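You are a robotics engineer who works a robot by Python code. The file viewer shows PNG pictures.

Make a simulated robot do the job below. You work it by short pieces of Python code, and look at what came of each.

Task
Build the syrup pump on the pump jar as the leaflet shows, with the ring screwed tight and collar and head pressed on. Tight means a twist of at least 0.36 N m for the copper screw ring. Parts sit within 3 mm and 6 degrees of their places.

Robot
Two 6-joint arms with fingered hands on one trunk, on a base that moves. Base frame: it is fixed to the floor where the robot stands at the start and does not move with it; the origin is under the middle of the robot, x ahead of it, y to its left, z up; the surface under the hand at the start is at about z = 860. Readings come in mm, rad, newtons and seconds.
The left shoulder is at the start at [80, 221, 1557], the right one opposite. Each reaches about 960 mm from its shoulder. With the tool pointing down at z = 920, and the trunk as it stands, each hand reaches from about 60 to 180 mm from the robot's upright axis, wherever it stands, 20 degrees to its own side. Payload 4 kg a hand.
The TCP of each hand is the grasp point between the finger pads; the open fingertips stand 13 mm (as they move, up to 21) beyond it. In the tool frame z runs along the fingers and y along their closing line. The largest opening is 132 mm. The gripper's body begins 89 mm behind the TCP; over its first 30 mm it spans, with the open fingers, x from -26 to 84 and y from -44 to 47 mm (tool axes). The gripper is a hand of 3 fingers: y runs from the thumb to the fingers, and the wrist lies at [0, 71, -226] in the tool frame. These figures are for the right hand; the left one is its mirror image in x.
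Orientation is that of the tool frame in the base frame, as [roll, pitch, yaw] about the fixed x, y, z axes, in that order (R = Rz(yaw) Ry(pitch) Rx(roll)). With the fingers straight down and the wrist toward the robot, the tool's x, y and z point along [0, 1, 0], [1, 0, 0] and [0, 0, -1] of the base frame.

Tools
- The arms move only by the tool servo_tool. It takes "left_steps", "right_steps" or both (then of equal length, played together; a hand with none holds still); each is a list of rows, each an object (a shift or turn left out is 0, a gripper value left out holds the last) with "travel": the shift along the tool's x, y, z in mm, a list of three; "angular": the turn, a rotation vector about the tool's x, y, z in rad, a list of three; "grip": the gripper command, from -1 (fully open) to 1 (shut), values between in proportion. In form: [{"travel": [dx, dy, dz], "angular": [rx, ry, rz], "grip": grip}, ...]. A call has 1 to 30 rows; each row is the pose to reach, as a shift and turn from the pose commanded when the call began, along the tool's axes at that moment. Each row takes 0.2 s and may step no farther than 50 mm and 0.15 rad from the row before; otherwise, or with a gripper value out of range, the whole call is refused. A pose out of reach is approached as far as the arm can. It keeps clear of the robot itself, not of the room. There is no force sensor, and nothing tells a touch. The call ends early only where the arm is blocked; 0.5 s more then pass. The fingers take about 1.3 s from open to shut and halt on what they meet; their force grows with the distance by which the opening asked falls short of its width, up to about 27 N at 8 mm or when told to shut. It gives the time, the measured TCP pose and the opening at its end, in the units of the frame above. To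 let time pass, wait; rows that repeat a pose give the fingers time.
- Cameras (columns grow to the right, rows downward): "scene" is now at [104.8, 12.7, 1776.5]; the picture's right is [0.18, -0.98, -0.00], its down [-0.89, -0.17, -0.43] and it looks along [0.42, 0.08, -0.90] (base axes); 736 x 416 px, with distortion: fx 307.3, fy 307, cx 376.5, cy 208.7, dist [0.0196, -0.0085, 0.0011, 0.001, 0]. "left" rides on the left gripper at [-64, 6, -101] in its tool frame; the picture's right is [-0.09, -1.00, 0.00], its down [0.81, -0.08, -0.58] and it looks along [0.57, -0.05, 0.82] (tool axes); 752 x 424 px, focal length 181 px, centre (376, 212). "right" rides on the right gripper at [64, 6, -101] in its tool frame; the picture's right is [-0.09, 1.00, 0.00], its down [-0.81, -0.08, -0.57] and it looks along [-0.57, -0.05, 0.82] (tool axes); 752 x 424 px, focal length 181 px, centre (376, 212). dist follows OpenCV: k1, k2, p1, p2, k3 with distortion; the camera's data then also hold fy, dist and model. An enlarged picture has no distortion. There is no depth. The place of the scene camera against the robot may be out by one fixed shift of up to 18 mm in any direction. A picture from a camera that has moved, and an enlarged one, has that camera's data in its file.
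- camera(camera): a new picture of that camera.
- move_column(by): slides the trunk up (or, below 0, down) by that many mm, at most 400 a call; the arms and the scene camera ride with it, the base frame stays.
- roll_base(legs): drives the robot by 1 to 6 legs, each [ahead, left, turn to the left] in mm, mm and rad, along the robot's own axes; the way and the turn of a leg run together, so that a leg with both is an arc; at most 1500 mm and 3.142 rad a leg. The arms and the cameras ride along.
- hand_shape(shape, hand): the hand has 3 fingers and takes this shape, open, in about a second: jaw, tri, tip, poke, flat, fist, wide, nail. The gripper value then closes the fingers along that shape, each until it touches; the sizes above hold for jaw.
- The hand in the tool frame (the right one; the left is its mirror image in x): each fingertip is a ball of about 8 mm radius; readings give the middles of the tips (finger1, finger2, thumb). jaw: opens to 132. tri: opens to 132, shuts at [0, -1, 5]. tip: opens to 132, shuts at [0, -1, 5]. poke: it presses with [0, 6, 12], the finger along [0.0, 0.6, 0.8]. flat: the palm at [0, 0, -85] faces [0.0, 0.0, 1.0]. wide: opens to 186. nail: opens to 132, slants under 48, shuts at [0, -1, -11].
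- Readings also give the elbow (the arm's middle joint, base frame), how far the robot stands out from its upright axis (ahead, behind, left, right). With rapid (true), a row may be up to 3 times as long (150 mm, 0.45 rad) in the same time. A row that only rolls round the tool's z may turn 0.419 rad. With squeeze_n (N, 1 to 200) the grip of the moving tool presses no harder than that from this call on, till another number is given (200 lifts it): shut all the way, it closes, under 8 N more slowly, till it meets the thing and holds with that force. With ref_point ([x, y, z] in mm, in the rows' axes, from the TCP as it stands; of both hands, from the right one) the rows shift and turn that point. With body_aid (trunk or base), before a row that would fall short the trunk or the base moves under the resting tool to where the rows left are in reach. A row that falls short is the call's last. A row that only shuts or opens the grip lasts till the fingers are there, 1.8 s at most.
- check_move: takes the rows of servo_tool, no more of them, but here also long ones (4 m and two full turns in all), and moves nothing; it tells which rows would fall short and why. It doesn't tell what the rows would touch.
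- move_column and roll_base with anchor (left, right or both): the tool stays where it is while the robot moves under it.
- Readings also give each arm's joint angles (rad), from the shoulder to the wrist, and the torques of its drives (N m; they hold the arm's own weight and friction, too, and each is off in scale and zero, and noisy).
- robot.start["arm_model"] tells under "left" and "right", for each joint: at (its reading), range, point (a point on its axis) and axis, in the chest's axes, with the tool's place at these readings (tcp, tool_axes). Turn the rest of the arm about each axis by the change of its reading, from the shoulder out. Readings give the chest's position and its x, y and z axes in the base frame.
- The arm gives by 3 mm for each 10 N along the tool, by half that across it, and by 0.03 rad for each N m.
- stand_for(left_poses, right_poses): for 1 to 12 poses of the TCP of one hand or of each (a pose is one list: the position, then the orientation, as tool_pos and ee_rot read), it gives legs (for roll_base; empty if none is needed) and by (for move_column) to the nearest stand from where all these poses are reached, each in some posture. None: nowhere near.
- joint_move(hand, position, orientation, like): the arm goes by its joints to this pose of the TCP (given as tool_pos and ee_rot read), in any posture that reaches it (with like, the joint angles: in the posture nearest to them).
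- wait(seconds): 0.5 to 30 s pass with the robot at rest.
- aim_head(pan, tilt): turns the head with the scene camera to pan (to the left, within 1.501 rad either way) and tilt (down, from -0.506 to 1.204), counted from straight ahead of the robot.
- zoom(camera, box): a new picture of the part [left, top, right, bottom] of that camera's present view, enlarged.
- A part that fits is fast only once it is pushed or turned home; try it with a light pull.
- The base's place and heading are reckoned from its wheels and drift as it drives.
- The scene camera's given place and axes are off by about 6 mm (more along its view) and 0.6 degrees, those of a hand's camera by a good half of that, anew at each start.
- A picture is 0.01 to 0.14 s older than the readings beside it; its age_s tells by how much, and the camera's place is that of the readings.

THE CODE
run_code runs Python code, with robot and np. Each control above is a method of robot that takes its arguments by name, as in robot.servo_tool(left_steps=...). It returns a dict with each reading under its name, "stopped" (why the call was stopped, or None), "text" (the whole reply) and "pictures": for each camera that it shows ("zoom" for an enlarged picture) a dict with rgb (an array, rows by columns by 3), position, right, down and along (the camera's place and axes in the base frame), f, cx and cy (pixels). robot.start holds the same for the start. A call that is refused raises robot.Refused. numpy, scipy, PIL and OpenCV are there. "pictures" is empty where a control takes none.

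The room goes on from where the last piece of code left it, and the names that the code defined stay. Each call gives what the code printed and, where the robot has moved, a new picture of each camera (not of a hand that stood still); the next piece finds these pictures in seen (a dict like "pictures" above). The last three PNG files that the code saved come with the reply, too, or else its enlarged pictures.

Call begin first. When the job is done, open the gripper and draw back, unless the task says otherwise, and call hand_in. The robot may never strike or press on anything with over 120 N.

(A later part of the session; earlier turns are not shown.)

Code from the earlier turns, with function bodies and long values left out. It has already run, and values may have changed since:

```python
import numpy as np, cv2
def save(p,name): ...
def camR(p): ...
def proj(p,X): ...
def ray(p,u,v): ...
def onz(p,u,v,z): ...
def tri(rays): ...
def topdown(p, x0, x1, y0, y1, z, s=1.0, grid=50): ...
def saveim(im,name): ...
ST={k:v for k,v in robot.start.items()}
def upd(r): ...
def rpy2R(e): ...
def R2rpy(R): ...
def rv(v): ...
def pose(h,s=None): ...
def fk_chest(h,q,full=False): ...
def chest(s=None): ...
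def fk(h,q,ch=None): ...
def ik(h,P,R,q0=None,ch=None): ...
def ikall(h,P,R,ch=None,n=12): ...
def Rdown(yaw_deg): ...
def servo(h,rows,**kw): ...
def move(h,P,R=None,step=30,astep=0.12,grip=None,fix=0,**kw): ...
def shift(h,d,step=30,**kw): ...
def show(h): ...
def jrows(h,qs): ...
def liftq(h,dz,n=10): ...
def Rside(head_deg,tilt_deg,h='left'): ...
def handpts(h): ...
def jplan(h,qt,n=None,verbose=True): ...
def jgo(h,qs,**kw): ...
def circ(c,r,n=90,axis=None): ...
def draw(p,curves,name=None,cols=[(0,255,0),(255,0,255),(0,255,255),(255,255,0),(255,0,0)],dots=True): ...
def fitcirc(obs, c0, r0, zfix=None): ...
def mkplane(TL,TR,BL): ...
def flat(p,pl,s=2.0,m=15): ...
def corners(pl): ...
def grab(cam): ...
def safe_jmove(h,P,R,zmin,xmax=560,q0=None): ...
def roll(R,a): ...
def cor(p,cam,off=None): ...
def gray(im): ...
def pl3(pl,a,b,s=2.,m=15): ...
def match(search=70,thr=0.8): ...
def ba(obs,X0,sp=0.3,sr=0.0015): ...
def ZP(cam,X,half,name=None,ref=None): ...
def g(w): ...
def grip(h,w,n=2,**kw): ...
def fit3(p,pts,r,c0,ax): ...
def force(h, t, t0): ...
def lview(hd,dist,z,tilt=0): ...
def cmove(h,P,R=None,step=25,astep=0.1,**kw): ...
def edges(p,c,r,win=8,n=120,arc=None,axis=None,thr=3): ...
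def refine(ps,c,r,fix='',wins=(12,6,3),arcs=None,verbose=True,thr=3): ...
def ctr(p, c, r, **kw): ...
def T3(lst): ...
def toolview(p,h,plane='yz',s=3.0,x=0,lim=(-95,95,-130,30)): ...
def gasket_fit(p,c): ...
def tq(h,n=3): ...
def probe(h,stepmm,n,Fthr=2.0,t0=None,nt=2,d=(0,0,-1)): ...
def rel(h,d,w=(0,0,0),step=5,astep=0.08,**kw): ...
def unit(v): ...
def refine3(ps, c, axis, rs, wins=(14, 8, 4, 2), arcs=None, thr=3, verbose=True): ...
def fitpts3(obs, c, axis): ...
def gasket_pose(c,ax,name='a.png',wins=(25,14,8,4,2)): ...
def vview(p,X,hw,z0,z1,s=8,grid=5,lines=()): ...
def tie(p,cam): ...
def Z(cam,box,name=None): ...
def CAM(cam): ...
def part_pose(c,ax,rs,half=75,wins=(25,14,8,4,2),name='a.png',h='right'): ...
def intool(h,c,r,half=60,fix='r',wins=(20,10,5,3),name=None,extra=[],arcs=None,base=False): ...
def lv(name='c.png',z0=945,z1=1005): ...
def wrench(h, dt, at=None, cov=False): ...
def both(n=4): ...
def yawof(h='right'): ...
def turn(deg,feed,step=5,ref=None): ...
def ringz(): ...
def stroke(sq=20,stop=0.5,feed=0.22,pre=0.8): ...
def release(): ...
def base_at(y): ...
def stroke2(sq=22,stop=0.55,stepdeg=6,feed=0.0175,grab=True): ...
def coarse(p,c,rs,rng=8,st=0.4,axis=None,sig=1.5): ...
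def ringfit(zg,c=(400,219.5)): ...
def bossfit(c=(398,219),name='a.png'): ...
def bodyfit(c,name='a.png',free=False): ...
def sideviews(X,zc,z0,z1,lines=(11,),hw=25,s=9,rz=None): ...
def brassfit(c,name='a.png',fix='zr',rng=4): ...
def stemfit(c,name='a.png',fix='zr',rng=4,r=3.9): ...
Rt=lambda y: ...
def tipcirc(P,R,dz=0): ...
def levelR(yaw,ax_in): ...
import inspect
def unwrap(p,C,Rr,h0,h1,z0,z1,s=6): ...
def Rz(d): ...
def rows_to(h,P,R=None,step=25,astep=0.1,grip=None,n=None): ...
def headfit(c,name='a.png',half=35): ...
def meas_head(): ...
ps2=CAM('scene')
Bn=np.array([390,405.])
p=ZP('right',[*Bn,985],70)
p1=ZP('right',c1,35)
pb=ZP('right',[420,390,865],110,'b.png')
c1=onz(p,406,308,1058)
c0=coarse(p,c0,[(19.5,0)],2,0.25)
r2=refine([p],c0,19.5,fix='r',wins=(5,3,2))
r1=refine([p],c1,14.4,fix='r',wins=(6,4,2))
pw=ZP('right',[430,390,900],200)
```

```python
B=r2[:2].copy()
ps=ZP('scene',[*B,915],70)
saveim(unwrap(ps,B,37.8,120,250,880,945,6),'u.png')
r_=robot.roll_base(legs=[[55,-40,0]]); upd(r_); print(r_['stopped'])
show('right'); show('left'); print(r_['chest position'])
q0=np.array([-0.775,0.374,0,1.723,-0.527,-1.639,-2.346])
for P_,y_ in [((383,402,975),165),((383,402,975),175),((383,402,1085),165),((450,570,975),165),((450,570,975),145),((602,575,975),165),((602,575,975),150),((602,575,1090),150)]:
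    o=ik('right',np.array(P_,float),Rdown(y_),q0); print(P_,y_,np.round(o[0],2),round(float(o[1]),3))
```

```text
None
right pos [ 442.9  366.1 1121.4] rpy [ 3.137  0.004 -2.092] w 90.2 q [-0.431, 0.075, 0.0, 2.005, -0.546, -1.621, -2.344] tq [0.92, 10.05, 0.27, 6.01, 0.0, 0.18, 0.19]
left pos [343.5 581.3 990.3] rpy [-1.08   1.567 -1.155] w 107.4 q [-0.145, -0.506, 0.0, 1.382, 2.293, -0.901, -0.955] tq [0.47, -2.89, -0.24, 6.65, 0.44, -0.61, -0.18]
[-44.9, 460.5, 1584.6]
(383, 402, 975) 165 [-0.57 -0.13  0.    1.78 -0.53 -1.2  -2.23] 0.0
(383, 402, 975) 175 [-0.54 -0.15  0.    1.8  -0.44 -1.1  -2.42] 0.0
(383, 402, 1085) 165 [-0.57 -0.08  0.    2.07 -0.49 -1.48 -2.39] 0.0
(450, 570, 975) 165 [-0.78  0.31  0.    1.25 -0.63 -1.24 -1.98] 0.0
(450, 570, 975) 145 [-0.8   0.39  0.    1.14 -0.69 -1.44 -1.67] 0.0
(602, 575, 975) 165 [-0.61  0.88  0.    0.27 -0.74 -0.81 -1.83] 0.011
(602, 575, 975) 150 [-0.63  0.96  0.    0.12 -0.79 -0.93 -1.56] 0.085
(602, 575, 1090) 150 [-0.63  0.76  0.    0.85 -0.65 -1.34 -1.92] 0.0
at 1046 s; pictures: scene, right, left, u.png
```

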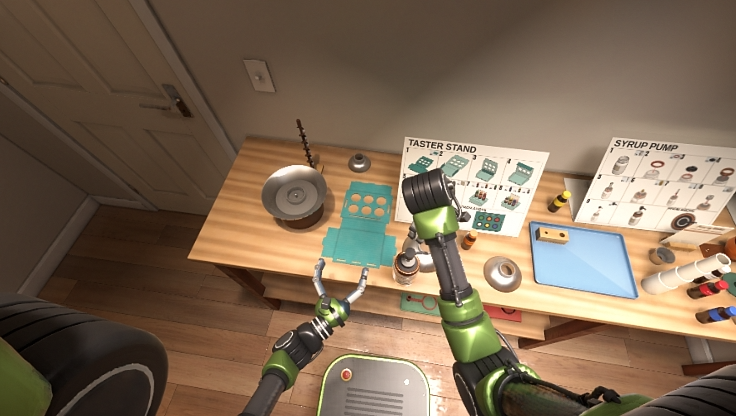

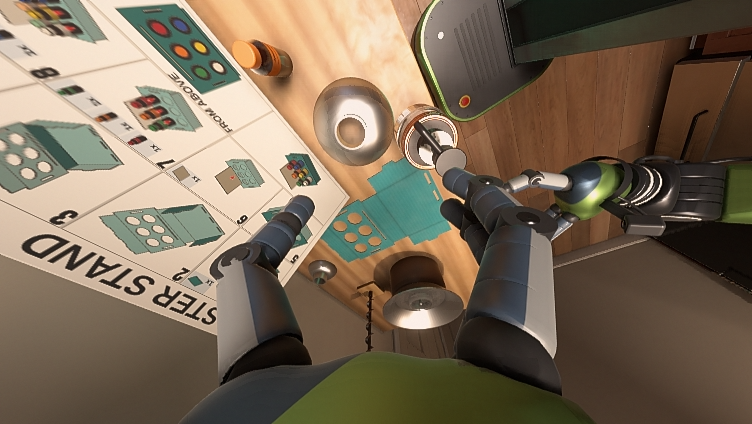

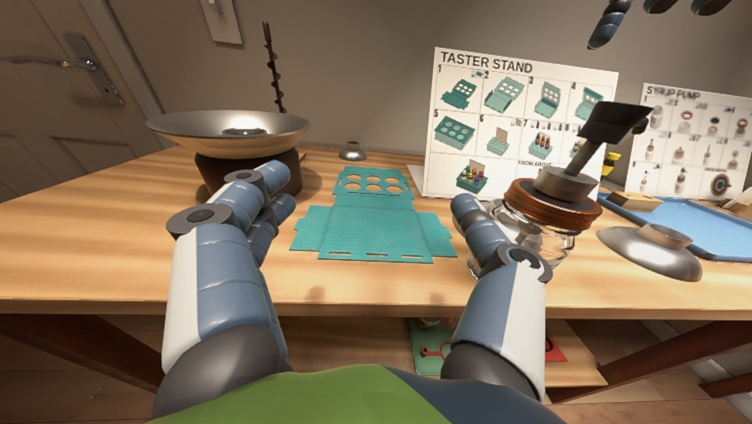

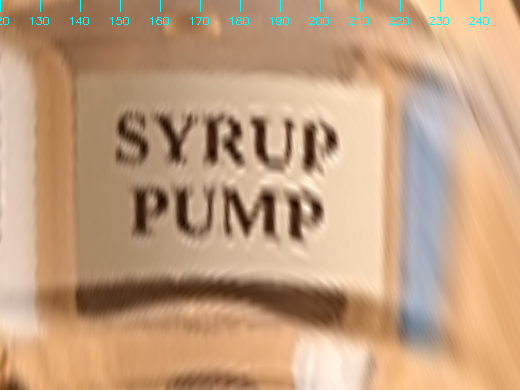

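```python
PL,RL=pose('left')
for d in ((-50,0,0),(-35,0,0),(-35,-10,0),(-20,0,0)):
    print(d,robot.check_move(left_steps=rows_to('left',PL+np.array(d),RL,n=4))['text'][:140].replace('\n',' | '))
Rg=Rdown(172)
cmove('right',np.array([381,403,1110.]),Rg,step=20,astep=0.08)
show('right')
def jarfit(c,zc=1003.7,name='a.png',half=65):
    p=ZP('right',[c[0],c[1],zc],half)
    best=None
    c0=coarse(p,np.array([c[0],c[1],zc]),[(19.5,0)],4,0.3)
    r2=refine([p],c0,19.5,fix='r',wins=(5,3,2))
    draw(p,[circ(r2[:3],19.5),circ([r2[0],r2[1],r2[2]-21.4],33)],name)
    P,R=pose('right'); t=R.T@(r2[:3]-P); print('collar in tool',np.round(t,2))
    return r2[:3],t
cj,t=jarfit([381,403])
```

```text
(-50, 0, 0) every row is in reach | left fingertips at the last pose, as now bent (base frame): [[305.0, 642.0, 1002.0], [305.0, 642.0, 978.0], [295.0, 51
(-35, 0, 0) every row is in reach | left fingertips at the last pose, as now bent (base frame): [[320.0, 642.0, 1002.0], [320.0, 642.0, 978.0], [310.0, 51
(-35, -10, 0) every row is in reach | left fingertips at the last pose, as now bent (base frame): [[320.0, 632.0, 1002.0], [320.0, 632.0, 978.0], [310.0, 50
(-20, 0, 0) every row is in reach | left fingertips at the last pose, as now bent (base frame): [[335.0, 642.0, 1002.0], [335.0, 642.0, 978.0], [325.0, 51
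right pos [ 383.4  402.9 1109.4] rpy [ 3.14  -0.005 -1.707] w 90.2 q [-0.562, -0.08, 0.0, 2.14, -0.431, -1.499, -2.536] tq [0.17, 5.58, 0.34, 6.24, 0.11, 0.11, 0.28]
  c [ 383.6   401.8  1004.07] r 19.5 n [80] med 0.007
collar in tool [  0.54  -0.51 105.34]
at 1048 s; pictures: scene, right, a.png
```

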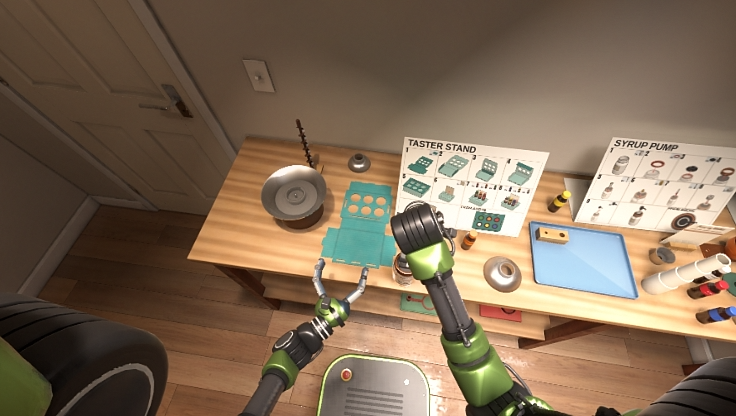

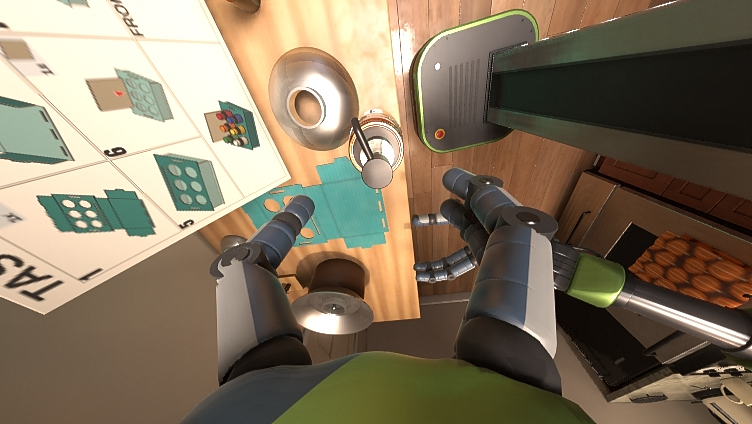

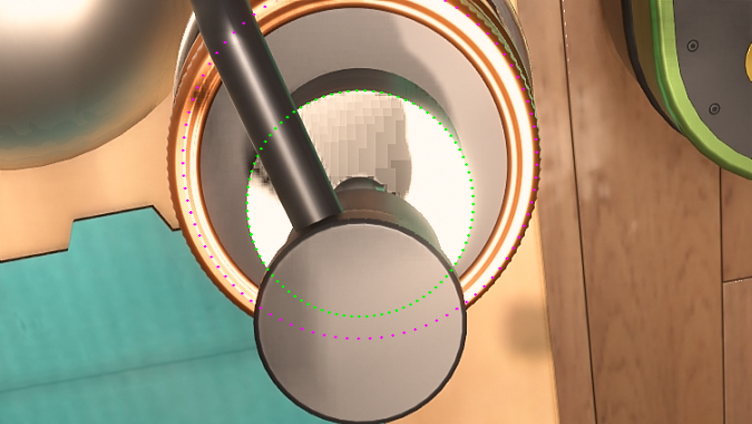

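```python
cmove('left',PL+np.array([-50,0,0]),RL,step=15)
rel('right',[t[0],t[1]-0.9,50],[0,0,0],step=15)
rel('right',[0,0,45],[0,0,0],step=12)
show('right')
cj,t=jarfit(cj)
rel('right',[t[0],t[1]-0.5,14],[0,0,0],step=7)
cj,t=jarfit(cj)
pl=ZP('left',[*cj[:2],1010],130,'l.png')
```

```text
right pos [ 384.5  400.3 1013.7] rpy [ 3.138 -0.003 -1.707] w 90.2 q [-0.555, -0.141, 0.0, 1.916, -0.45, -1.241, -2.419] tq [0.54, 4.51, 0.11, 6.41, -0.17, 0.09, 0.33]
  c [ 382.7   401.81 1002.75] r 19.5 n [96] med 0.043
collar in tool [-1.28  1.95 10.95]
  c [ 382.58  402.02 1003.23] r 19.5 n [76] med 0.005
collar in tool [-0.28 -0.54 -3.24]
at 1053 s; pictures: scene, right, left, a.png, l.png
```

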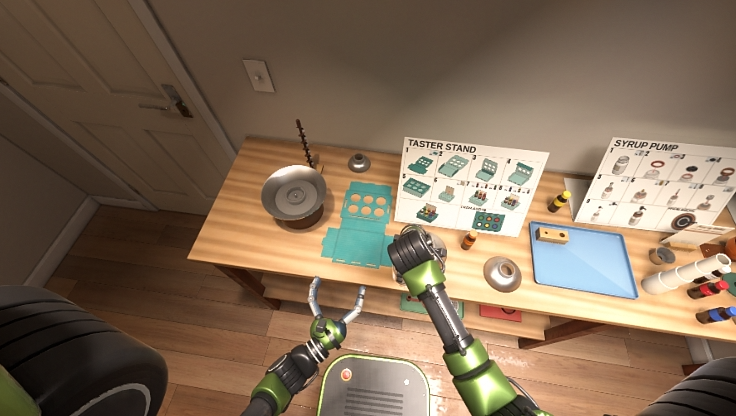

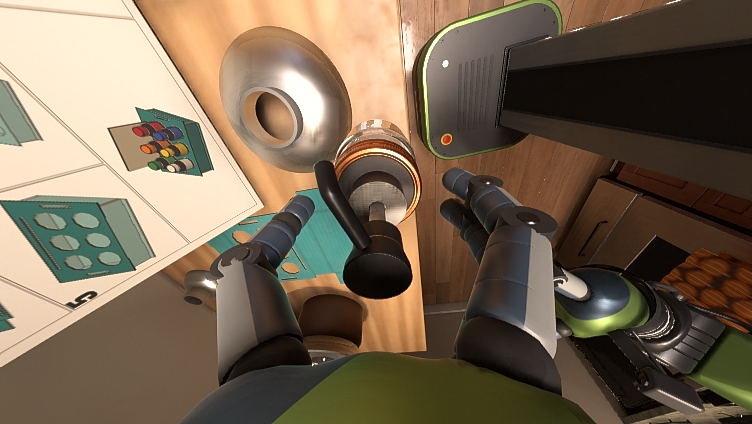

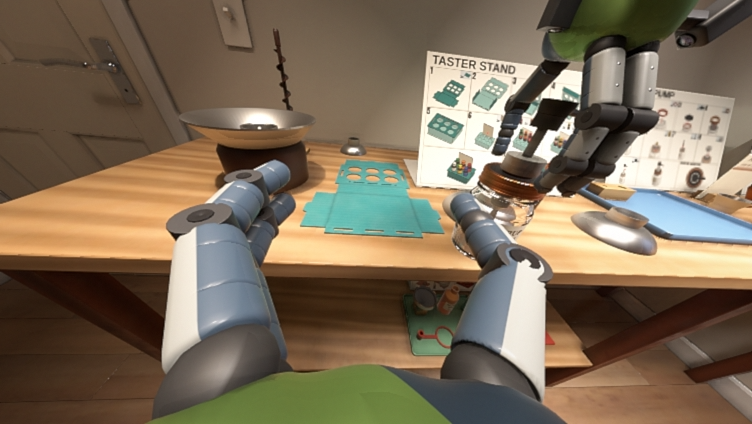

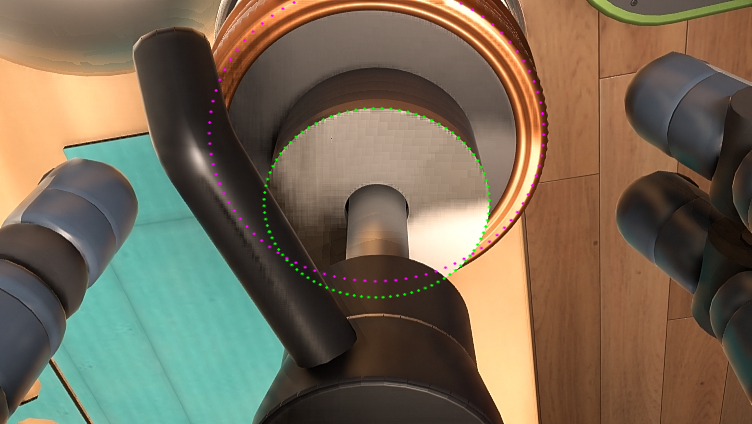

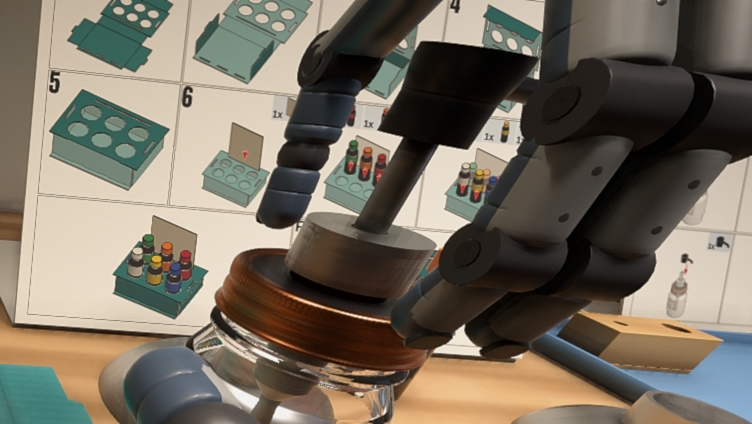

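```python
rel('right',[-0.3,-1.8,12],[0,0,0],step=6)
t0=tq('right',3)
r=probe('right',4,3,2.5,t0=t0)
show('right')
grip('right',76,3,squeeze_n=8)
servo('right',[{'grip':1}]*6,squeeze_n=8)
show('right')
servo('right',[{'grip':1}]*4,squeeze_n=22)
show('right')
cj,t_in0=jarfit(cj,name='b.png')
shift('right',[0,1,4],step=2)
shift('right',[0,4,6],step=3)
t=tq('right',3); print(np.round(force('right',t,t0),1)); show('right')
P,R=pose('right'); cj,t_in=jarfit(P+R@t_in0,zc=(P+R@t_in0)[2])
```

```text
4.0 [384.9, 403.1, 985.1] [ 0.   0.2 -0.2]
  8.0 [385.0, 402.9, 979.3] [ 0.1  0.4 -0.2]
  12.0 [384.7, 402.4, 976.2] [ 0.1  0.4 -0.7]
right pos [384.7 402.4 976.2] rpy [ 3.14  -0.003 -1.707] w 90.2 q [-0.56, -0.14, 0.0, 1.806, -0.473, -1.145, -2.361] tq [0.45, 5.21, 0.61, 6.9, -0.1, 0.08, 0.18]
right width 75.6 tips [[12.3, 45.9, 5.9], [-12.2, 46.0, 5.0], [-0.3, -47.0, 4.9]]
right pos [384.8 402.4 976. ] rpy [ 3.14  -0.003 -1.709] w 65.7 q [-0.56, -0.14, 0.0, 1.805, -0.473, -1.143, -2.36] tq [0.52, 4.89, 0.47, 6.65, -0.14, 0.05, 0.27]
right pos [384.8 402.4 975.9] rpy [ 3.138 -0.003 -1.709] w 63.9 q [-0.56, -0.14, 0.0, 1.805, -0.473, -1.143, -2.361] tq [0.93, 5.72, 0.05, 6.69, -0.05, 0.05, 0.29]
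  c [ 381.84  402.05 1003.83] r 19.5 n [115] med 0.042
collar in tool [  0.84   2.98 -27.92]
[ 0.6  0.2 -5. ]
right pos [385.  406.9 986.9] rpy [ 3.138 -0.003 -1.707] w 63.9 q [-0.572, -0.134, 0.0, 1.829, -0.473, -1.175, -2.365] tq [0.43, 6.99, 0.21, 8.39, -0.25, 0.25, 0.24]
  c [ 381.82  406.08 1013.43] r 19.5 n [109] med 0.048
collar in tool [  1.32   3.14 -26.51]
at 1066 s; pictures: scene, right, b.png, a.png
```

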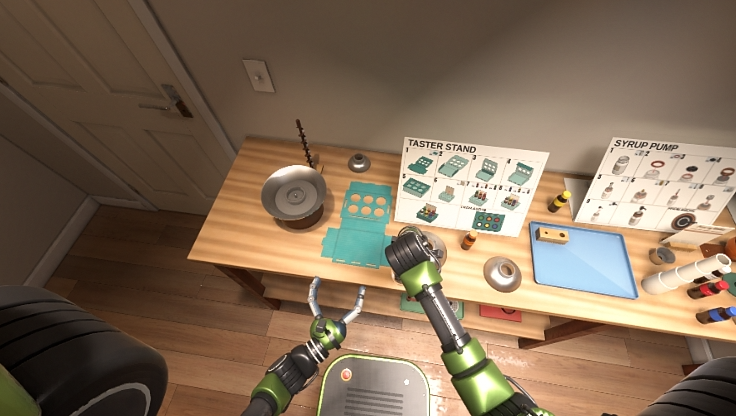

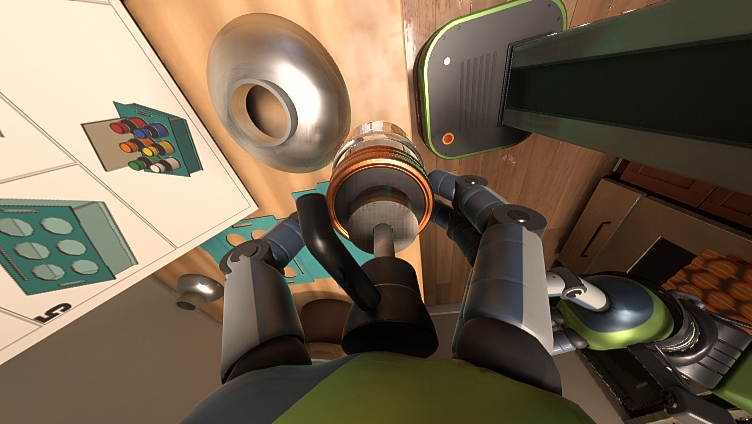

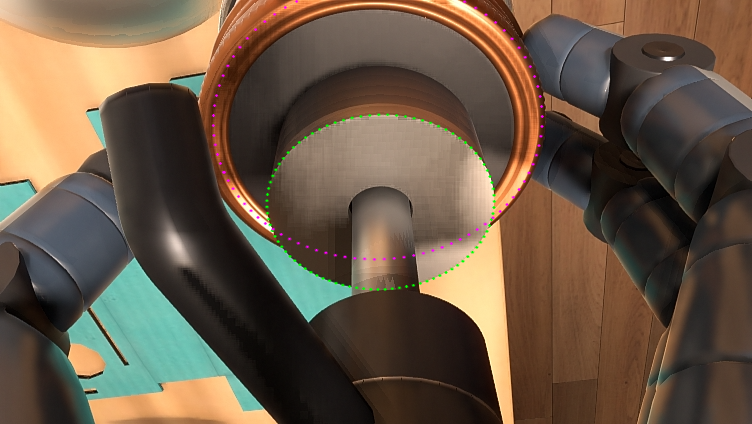

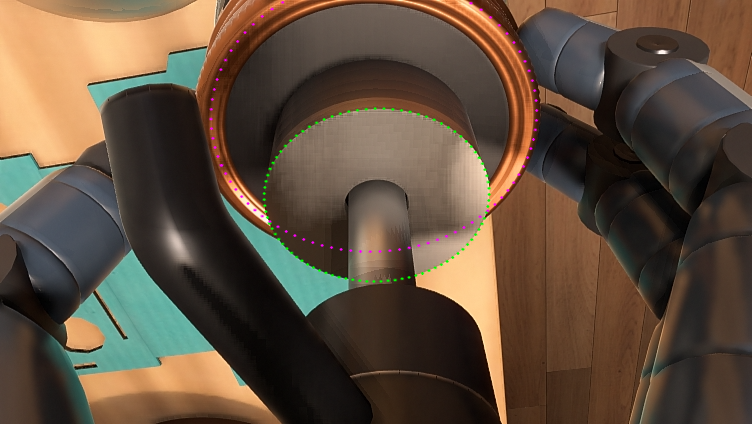

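```python
for tgt in ((398,442),(440,500),(453,568)):
    P,R=pose('right')
    cmove('right',np.array([*tgt,987.]),R,step=5)
    show('right')
    if ST['right_gripper_width']<60 if 'right_gripper_width' in ST else False: print('slip'); break
P,R=pose('right'); cj,t_in=jarfit(P+R@t_in,zc=(P+R@t_in)[2])
pl=ZP('left',[*cj[:2],930],130,'l.png')
```

```text
right pos [397.6 441.3 986.1] rpy [ 3.138 -0.005 -1.707] w 63.9 q [-0.634, -0.054, 0.0, 1.745, -0.504, -1.201, -2.306] tq [0.09, 9.19, 0.19, 8.15, -0.29, 0.15, 0.28]
right pos [439.3 502.2 986.9] rpy [ 3.138 -0.005 -1.707] w 63.9 q [-0.684, 0.133, 0.0, 1.538, -0.531, -1.208, -2.246] tq [1.07, 13.0, 0.73, 7.85, -0.26, 0.23, 0.29]
right pos [454.2 567.4 989. ] rpy [ 3.138 -0.005 -1.707] w 63.9 q [-0.771, 0.284, 0.0, 1.339, -0.574, -1.213, -2.14] tq [0.8, 14.95, 0.5, 8.46, -0.31, -0.04, 0.26]
  c [ 451.05  567.09 1015.7 ] r 19.5 n [113] med 0.052
collar in tool [  0.87   3.18 -26.68]
at 1075 s; pictures: scene, right, a.png, l.png
```

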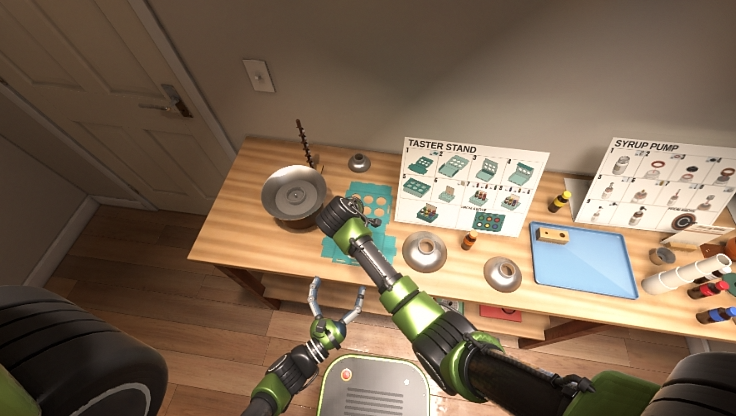

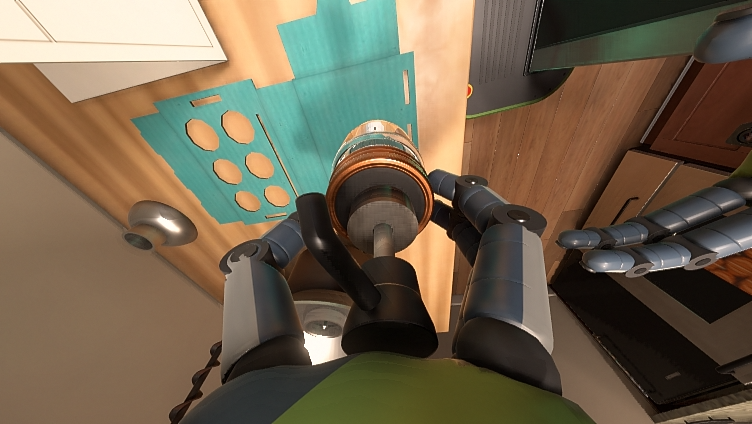

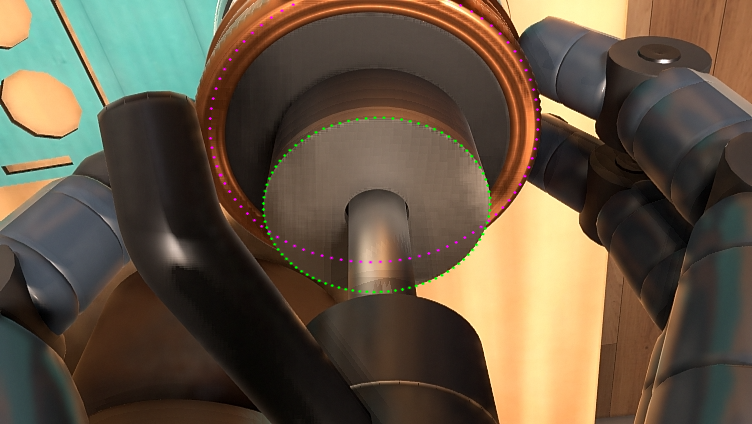

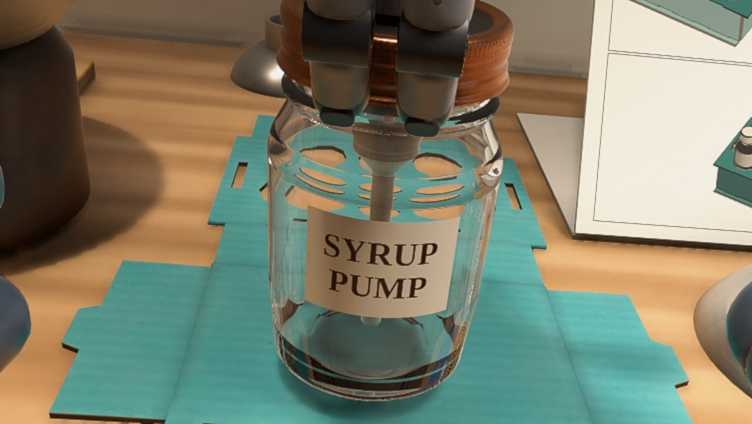

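```python
t0=tq('right',4)
shift('right',[0,0,-5],step=2.5)
r=probe('right',1.0,10,3.5,t0=t0)
show('right')
P,R=pose('right'); cj,t_in=jarfit(P+R@t_in,zc=(P+R@t_in)[2])
W=cj[:2].copy()
for a in ((-6,108,960,2),(-6,108,914,2),(-6,0,914,2),(-3,0,914,2),(0,0,914,2),(-3,0,916,8)):
    P_,R_=lview(*a); print(a,np.round(P_,1),robot.check_move(left_steps=rows_to('left',P_,R_,n=8))['text'][:230].replace('\n',' | '))
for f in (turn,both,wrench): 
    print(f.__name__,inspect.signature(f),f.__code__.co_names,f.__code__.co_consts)
```

```text
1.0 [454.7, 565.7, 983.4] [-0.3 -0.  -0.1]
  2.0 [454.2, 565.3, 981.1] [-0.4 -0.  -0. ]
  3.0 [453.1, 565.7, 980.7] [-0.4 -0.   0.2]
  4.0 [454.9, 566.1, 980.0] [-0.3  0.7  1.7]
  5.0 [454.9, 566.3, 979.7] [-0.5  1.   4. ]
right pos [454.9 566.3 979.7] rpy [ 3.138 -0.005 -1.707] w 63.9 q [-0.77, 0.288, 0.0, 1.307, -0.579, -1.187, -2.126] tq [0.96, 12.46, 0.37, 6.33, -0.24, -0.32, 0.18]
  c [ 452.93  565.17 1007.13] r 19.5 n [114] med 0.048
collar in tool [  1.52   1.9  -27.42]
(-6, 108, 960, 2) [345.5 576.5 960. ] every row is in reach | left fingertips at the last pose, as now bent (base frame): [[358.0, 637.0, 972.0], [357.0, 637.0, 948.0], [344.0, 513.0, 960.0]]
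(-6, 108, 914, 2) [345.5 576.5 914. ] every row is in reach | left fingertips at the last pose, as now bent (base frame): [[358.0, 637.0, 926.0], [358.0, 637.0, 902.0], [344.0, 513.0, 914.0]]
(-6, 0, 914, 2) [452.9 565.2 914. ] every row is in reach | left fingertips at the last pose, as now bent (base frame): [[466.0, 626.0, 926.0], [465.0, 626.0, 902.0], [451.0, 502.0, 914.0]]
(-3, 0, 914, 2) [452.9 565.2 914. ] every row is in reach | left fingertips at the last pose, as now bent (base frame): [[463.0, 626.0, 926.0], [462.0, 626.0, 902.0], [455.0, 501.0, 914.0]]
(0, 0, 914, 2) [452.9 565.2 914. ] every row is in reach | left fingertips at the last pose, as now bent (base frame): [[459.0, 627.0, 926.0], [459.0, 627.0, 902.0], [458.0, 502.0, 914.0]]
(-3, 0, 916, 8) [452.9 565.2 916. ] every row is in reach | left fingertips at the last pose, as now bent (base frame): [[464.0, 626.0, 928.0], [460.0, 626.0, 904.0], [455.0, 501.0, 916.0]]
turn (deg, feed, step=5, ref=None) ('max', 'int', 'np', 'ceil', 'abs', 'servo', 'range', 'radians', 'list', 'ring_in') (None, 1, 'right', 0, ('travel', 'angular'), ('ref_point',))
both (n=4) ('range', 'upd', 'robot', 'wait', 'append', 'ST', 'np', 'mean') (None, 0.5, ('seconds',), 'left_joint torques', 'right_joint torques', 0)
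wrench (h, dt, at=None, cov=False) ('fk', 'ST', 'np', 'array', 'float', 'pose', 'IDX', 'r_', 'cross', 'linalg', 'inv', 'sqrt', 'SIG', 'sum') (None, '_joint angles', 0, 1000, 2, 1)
at 1083 s; pictures: scene, right, a.png
```

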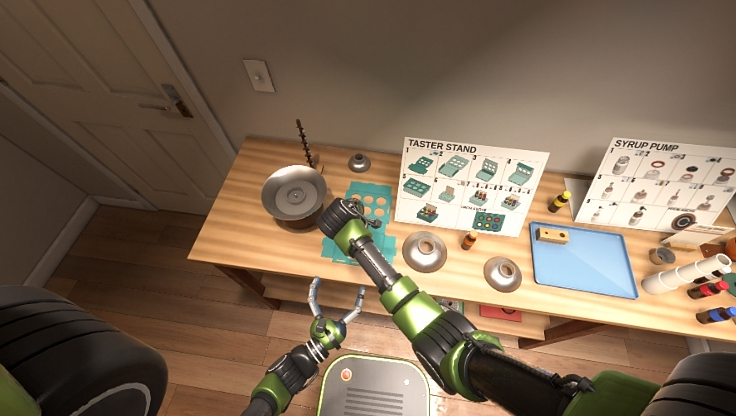

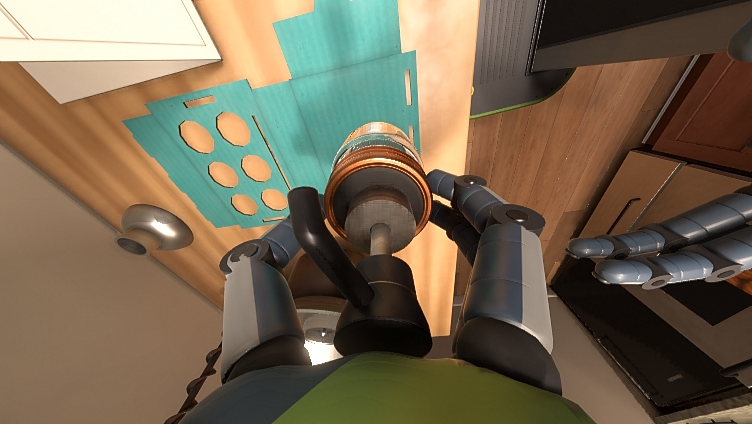

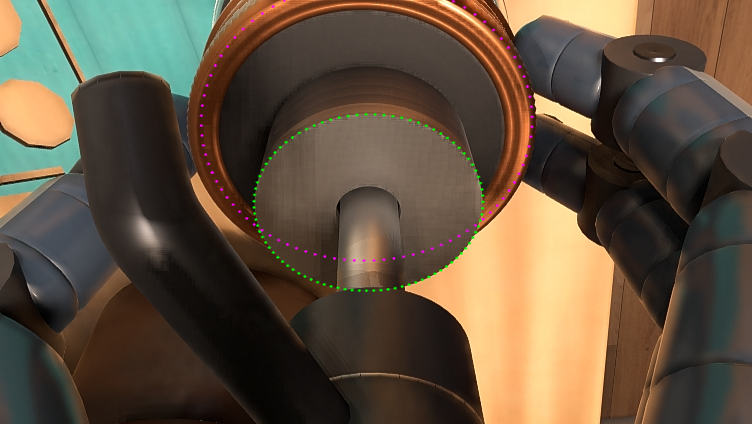

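```python
servo('right',[{'grip':1}]*3,squeeze_n=6)
grip('right',70,3); grip('right',82,3)
show('right')
cj,t_in=jarfit(cj,zc=1005.7)
W=cj[:2].copy()
P_,R_=lview(-4,150,990,2); cmove('left',P_,R_,step=15,astep=0.05)
P_,R_=lview(-4,150,916,2); cmove('left',P_,R_,step=15)
P_,R_=lview(-4,70,916,2); cmove('left',P_,R_,step=15)
show('left')
pl=ZP('left',[*W,920],110)
saveim(vview(pl,W,70,850,1000,4,lines=(39,)),'c.png')
```

```text
right width 69.9 tips [[12.4, 43.1, 4.8], [-12.4, 43.3, 5.2], [0.6, -44.7, 3.7]]
right width 81.3 tips [[11.9, 48.8, 5.4], [-11.9, 49.1, 5.1], [-0.4, -50.2, 3.9]]
right pos [452.9 566.6 976.7] rpy [ 3.138 -0.005 -1.707] w 81.3 q [-0.77, 0.286, 0.0, 1.304, -0.579, -1.185, -2.122] tq [0.61, 13.28, 0.61, 6.7, -0.19, -0.09, 0.32]
  c [ 451.62  566.76 1005.59] r 19.5 n [113] med 0.006
collar in tool [  0.16   1.39 -28.88]
left pos [380.  570.9 917.6] rpy [-3.048  1.531 -3.112] w 107.4 q [-0.192, -0.271, 0.0, 0.963, 2.428, -0.977, -1.112] tq [-0.5, -0.08, -0.23, 5.91, 0.43, -0.72, -0.24]
at 1090 s; pictures: scene, right, left, a.png, c.png
```

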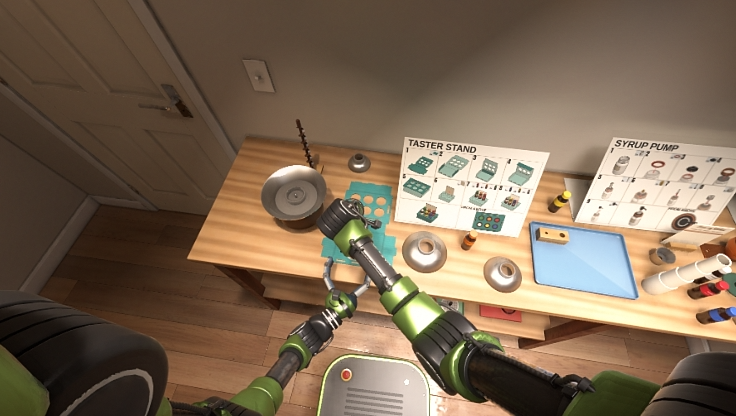

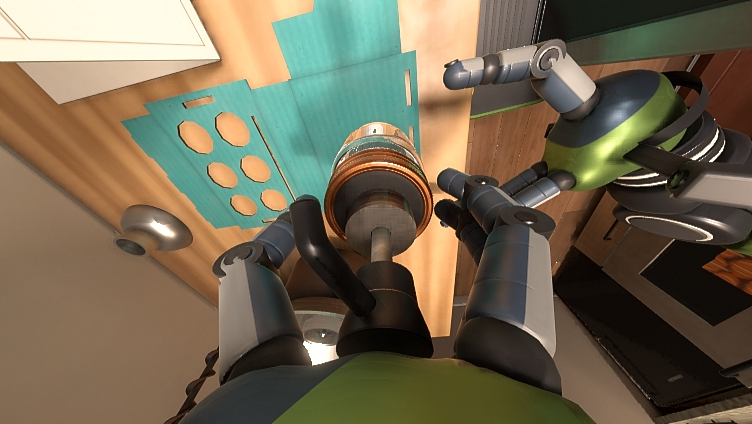

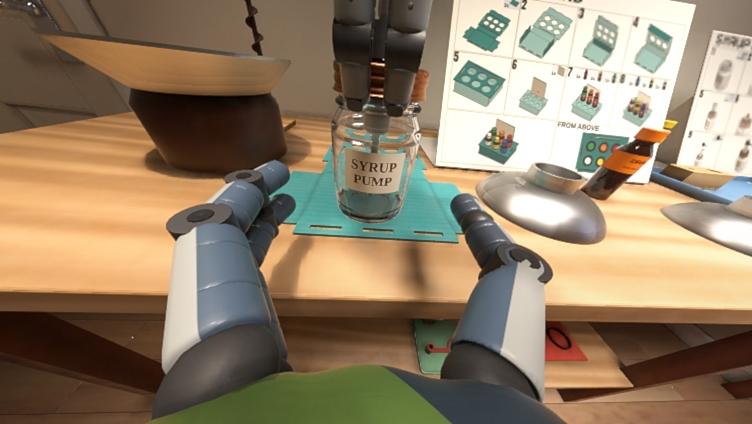

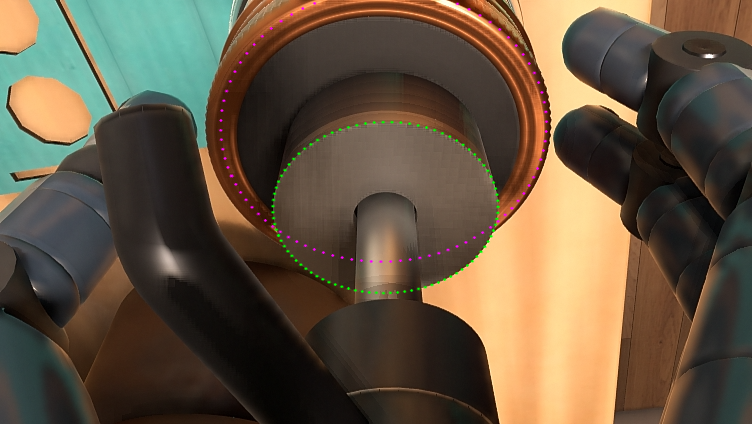

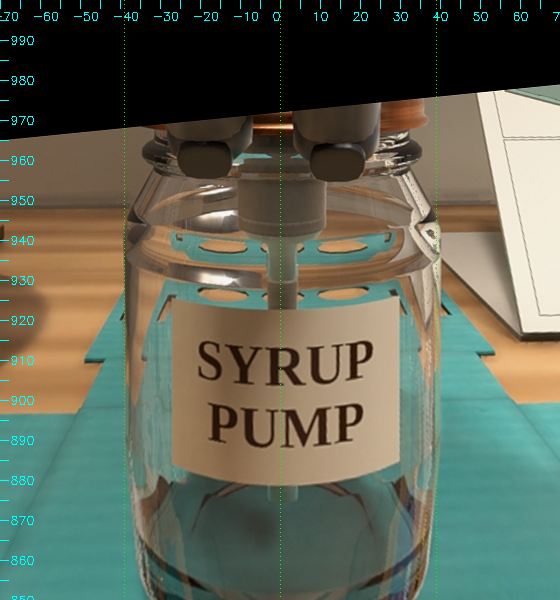

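```python
grip('right',73,3)
P_,R_=lview(-4,25,916,2); cmove('left',P_,R_,step=12)
P_,R_=lview(-4,3.5,916,2); cmove('left',P_+np.array([0,-0.5,0]),R_,step=6)
show('left')
grip('left',86,3,squeeze_n=8)
servo('left',[{'grip':1}]*6,squeeze_n=8)
show('left')
servo('left',[{'grip':1}]*4,squeeze_n=25)
show('left')
cj,t_in=jarfit(cj,zc=1005.7)
pl=CAM('left'); saveim(pl['rgb'],'l.png')
```

```text
right width 72.7 tips [[11.2, 44.5, 5.2], [-11.9, 44.0, 5.5], [0.3, -45.0, 4.0]]
left pos [447.8 565.4 914.3] rpy [3.038 1.528 2.964] w 107.4 q [-0.145, -0.108, 0.0, 0.824, 2.356, -0.981, -1.066] tq [-0.14, 3.13, -0.16, 5.75, 0.42, -0.66, -0.16]
left width 86.4 tips [[-12.2, 50.3, 5.1], [11.6, 50.0, 5.3], [-0.3, -52.6, 3.7]]
left pos [448.2 565.4 914.7] rpy [3.038 1.528 2.964] w 73.4 q [-0.145, -0.108, 0.0, 0.826, 2.356, -0.981, -1.065] tq [-0.05, 2.83, -0.21, 5.58, 0.43, -0.83, -0.26]
left pos [448.3 565.4 914.7] rpy [3.038 1.528 2.964] w 71.2 q [-0.145, -0.108, 0.0, 0.826, 2.354, -0.981, -1.065] tq [-0.02, 3.05, -0.17, 5.56, 0.43, -0.88, -0.27]
  c [ 451.26  566.6  1005.62] r 19.5 n [111] med 0.003
collar in tool [  0.19   1.85 -29.01]
at 1099 s; pictures: scene, right, left, a.png, l.png
```

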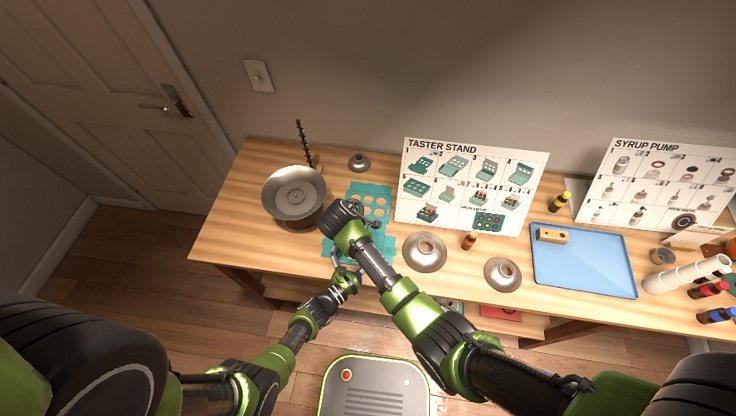

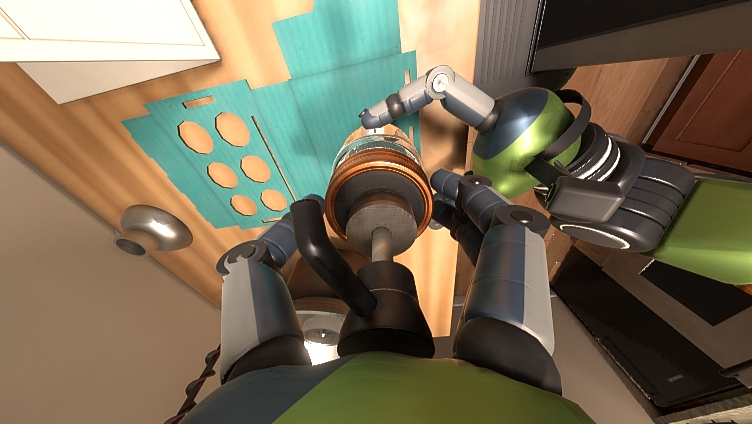

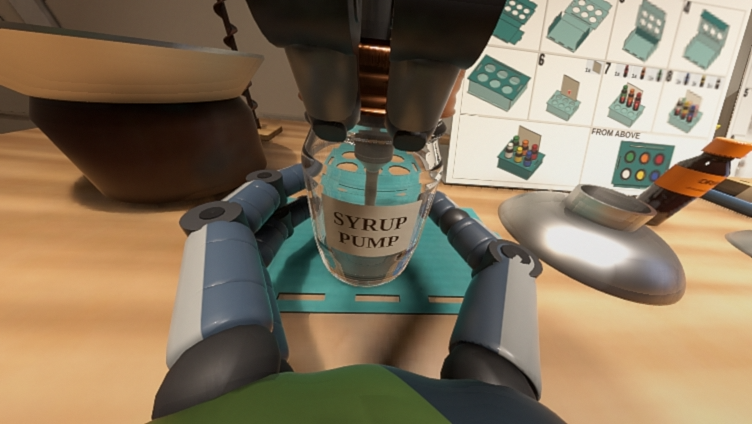

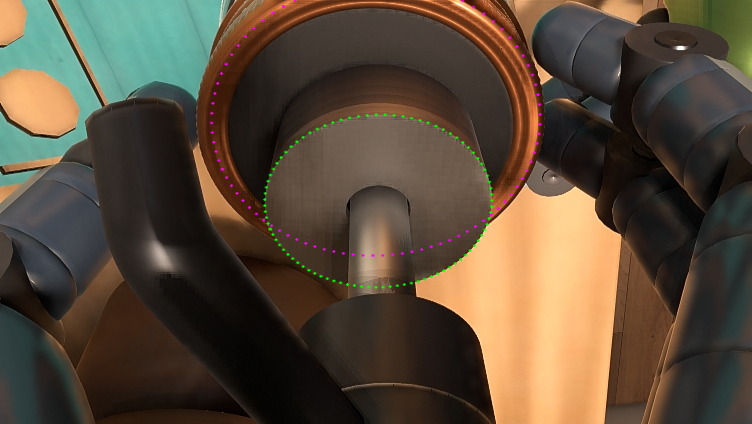

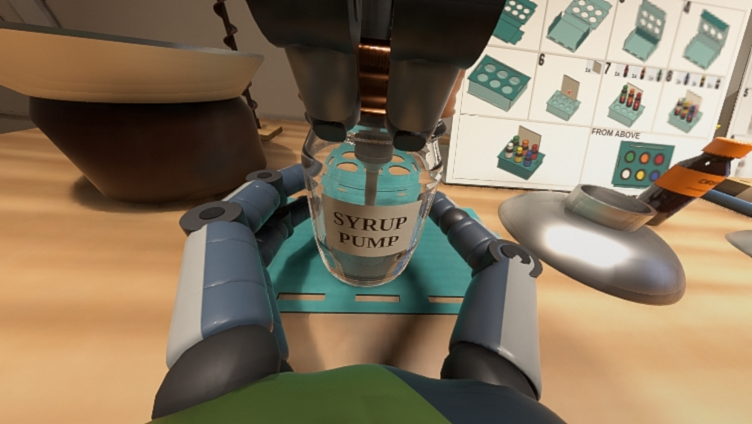

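```python
rel('right',[0,0.8,-1.5],[0,0,0],step=2)
servo('right',[{'grip':1}]*5,squeeze_n=8)
servo('right',[{'grip':1}]*4,squeeze_n=25)
show('right')
ax=np.array([*W,975.])
tl0,tr0=both(6)
def twist(n=4):
    tl,tr=both(n)
    wr=wrench('right',np.array(tr)-tr0,at=ax); wl=wrench('left',np.array(tl)-tl0,at=ax)
    return np.round(np.hstack(wr) if isinstance(wr,tuple) else wr,2),np.round(np.hstack(wl) if isinstance(wl,tuple) else wl,2)
def labelhead():
    pl=ZP('left',[*W,910],60); return unwrap(pl,W,37.8,120,240,888,940,5)
U0=labelhead()
print(yawof(),*twist())
for i in range(3):
    turn(2.0,0,step=1,ref=[0.2,1.0,0]); print(round(yawof(),1),*twist())
U1=labelhead(); saveim(np.vstack([U0,U1]),'u.png')
```

```text
right pos [453.5 566.5 979.2] rpy [ 3.138 -0.005 -1.709] w 63.7 q [-0.773, 0.284, 0.0, 1.311, -0.579, -1.192, -2.122] tq [0.56, 14.6, 0.66, 7.09, -0.22, 0.01, 0.18]
172.08048359256298 [-1.78 -1.55  0.88  0.37 -0.41  0.12] [-0.14 -0.37 -0.05 -0.   -0.01  0.08]
170.5 [-1.09 -0.69  0.35  0.19 -0.02  0.31] [ 0.74  0.17 -0.48 -0.03 -0.17 -0.36]
168.9 [-1.33 -1.54  0.57  0.12 -0.03  0.59] [ 0.44  1.    1.43  0.13  0.22 -0.5 ]
167.2 [-2.9  -5.13  2.26  0.86 -0.43  0.95] [ 0.25  1.27  0.33 -0.   -0.06 -0.73]
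at 1115 s; pictures: scene, right, u.png
```

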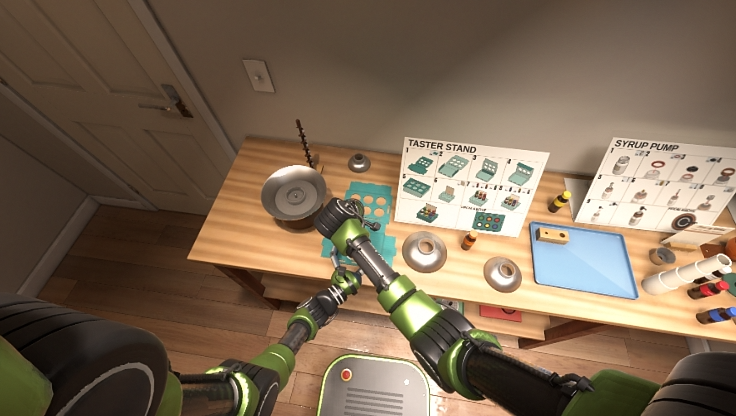

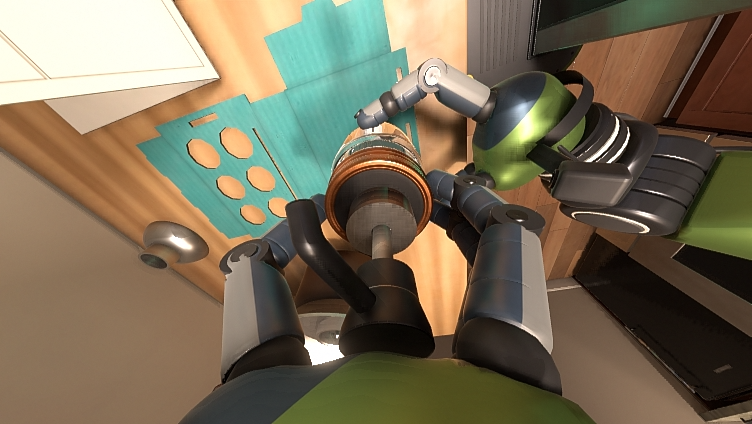

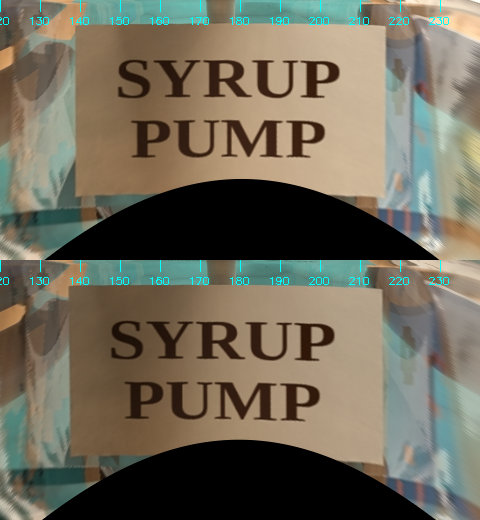

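```python
turn(-3.0,0,step=1,ref=[0.2,1.0,0]); print(round(yawof(),1),*twist(2))
servo('right',[{'grip':1}]*3,squeeze_n=6)
grip('right',70,3); grip('right',75,3)
servo('left',[{'grip':1}]*3,squeeze_n=6)
grip('left',82,3); grip('left',107,3)
P_,R_=lview(-4,70,916,2); cmove('left',P_,R_,step=10)
P_,R_=lview(-4,130,916,2); cmove('left',P_,R_,step=15)
P_,R_=lview(-4,130,990,0); cmove('left',P_,R_,step=15)
show('right'); show('left')
cj,t_in=jarfit(cj,zc=1005.7)
pl=ZP('left',[*W,930],130,'l.png')
```

```text
169.5 [ 0.03 -0.74 -0.37  0.07  0.11  0.31] [ 1.06  0.31 -0.71 -0.02 -0.15 -0.3 ]
right width 70.0 tips [[12.4, 43.2, 4.9], [-12.1, 43.9, 5.2], [-0.1, -44.4, 3.1]]
right width 74.5 tips [[12.3, 45.8, 5.5], [-12.0, 45.3, 4.8], [0.3, -47.2, 4.0]]
left width 82.2 tips [[-12.3, 49.0, 4.5], [11.9, 49.8, 4.8], [-0.5, -49.6, 4.1]]
left width 107.3 tips [[-11.9, 61.5, 5.1], [11.9, 61.6, 5.4], [-0.5, -63.5, 4.2]]
right pos [454.5 565.8 978.8] rpy [ 3.138 -0.001 -1.759] w 74.5 q [-0.775, 0.293, 0.0, 1.299, -0.597, -1.216, -2.07] tq [1.34, 13.64, 0.16, 6.4, -0.13, -0.11, 0.28]
left pos [320.4 574.3 990.1] rpy [3.108 1.569 3.036] w 107.3 q [-0.286, -0.552, 0.0, 1.401, 2.466, -0.845, -1.082] tq [-0.37, -4.21, -0.14, 6.27, 0.42, -0.76, -0.2]
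  c [ 452.31  566.1  1006.16] r 19.5 n [114] med 0.038
collar in tool [  0.14   2.3  -27.35]
at 1129 s; pictures: scene, right, left, a.png, l.png
```

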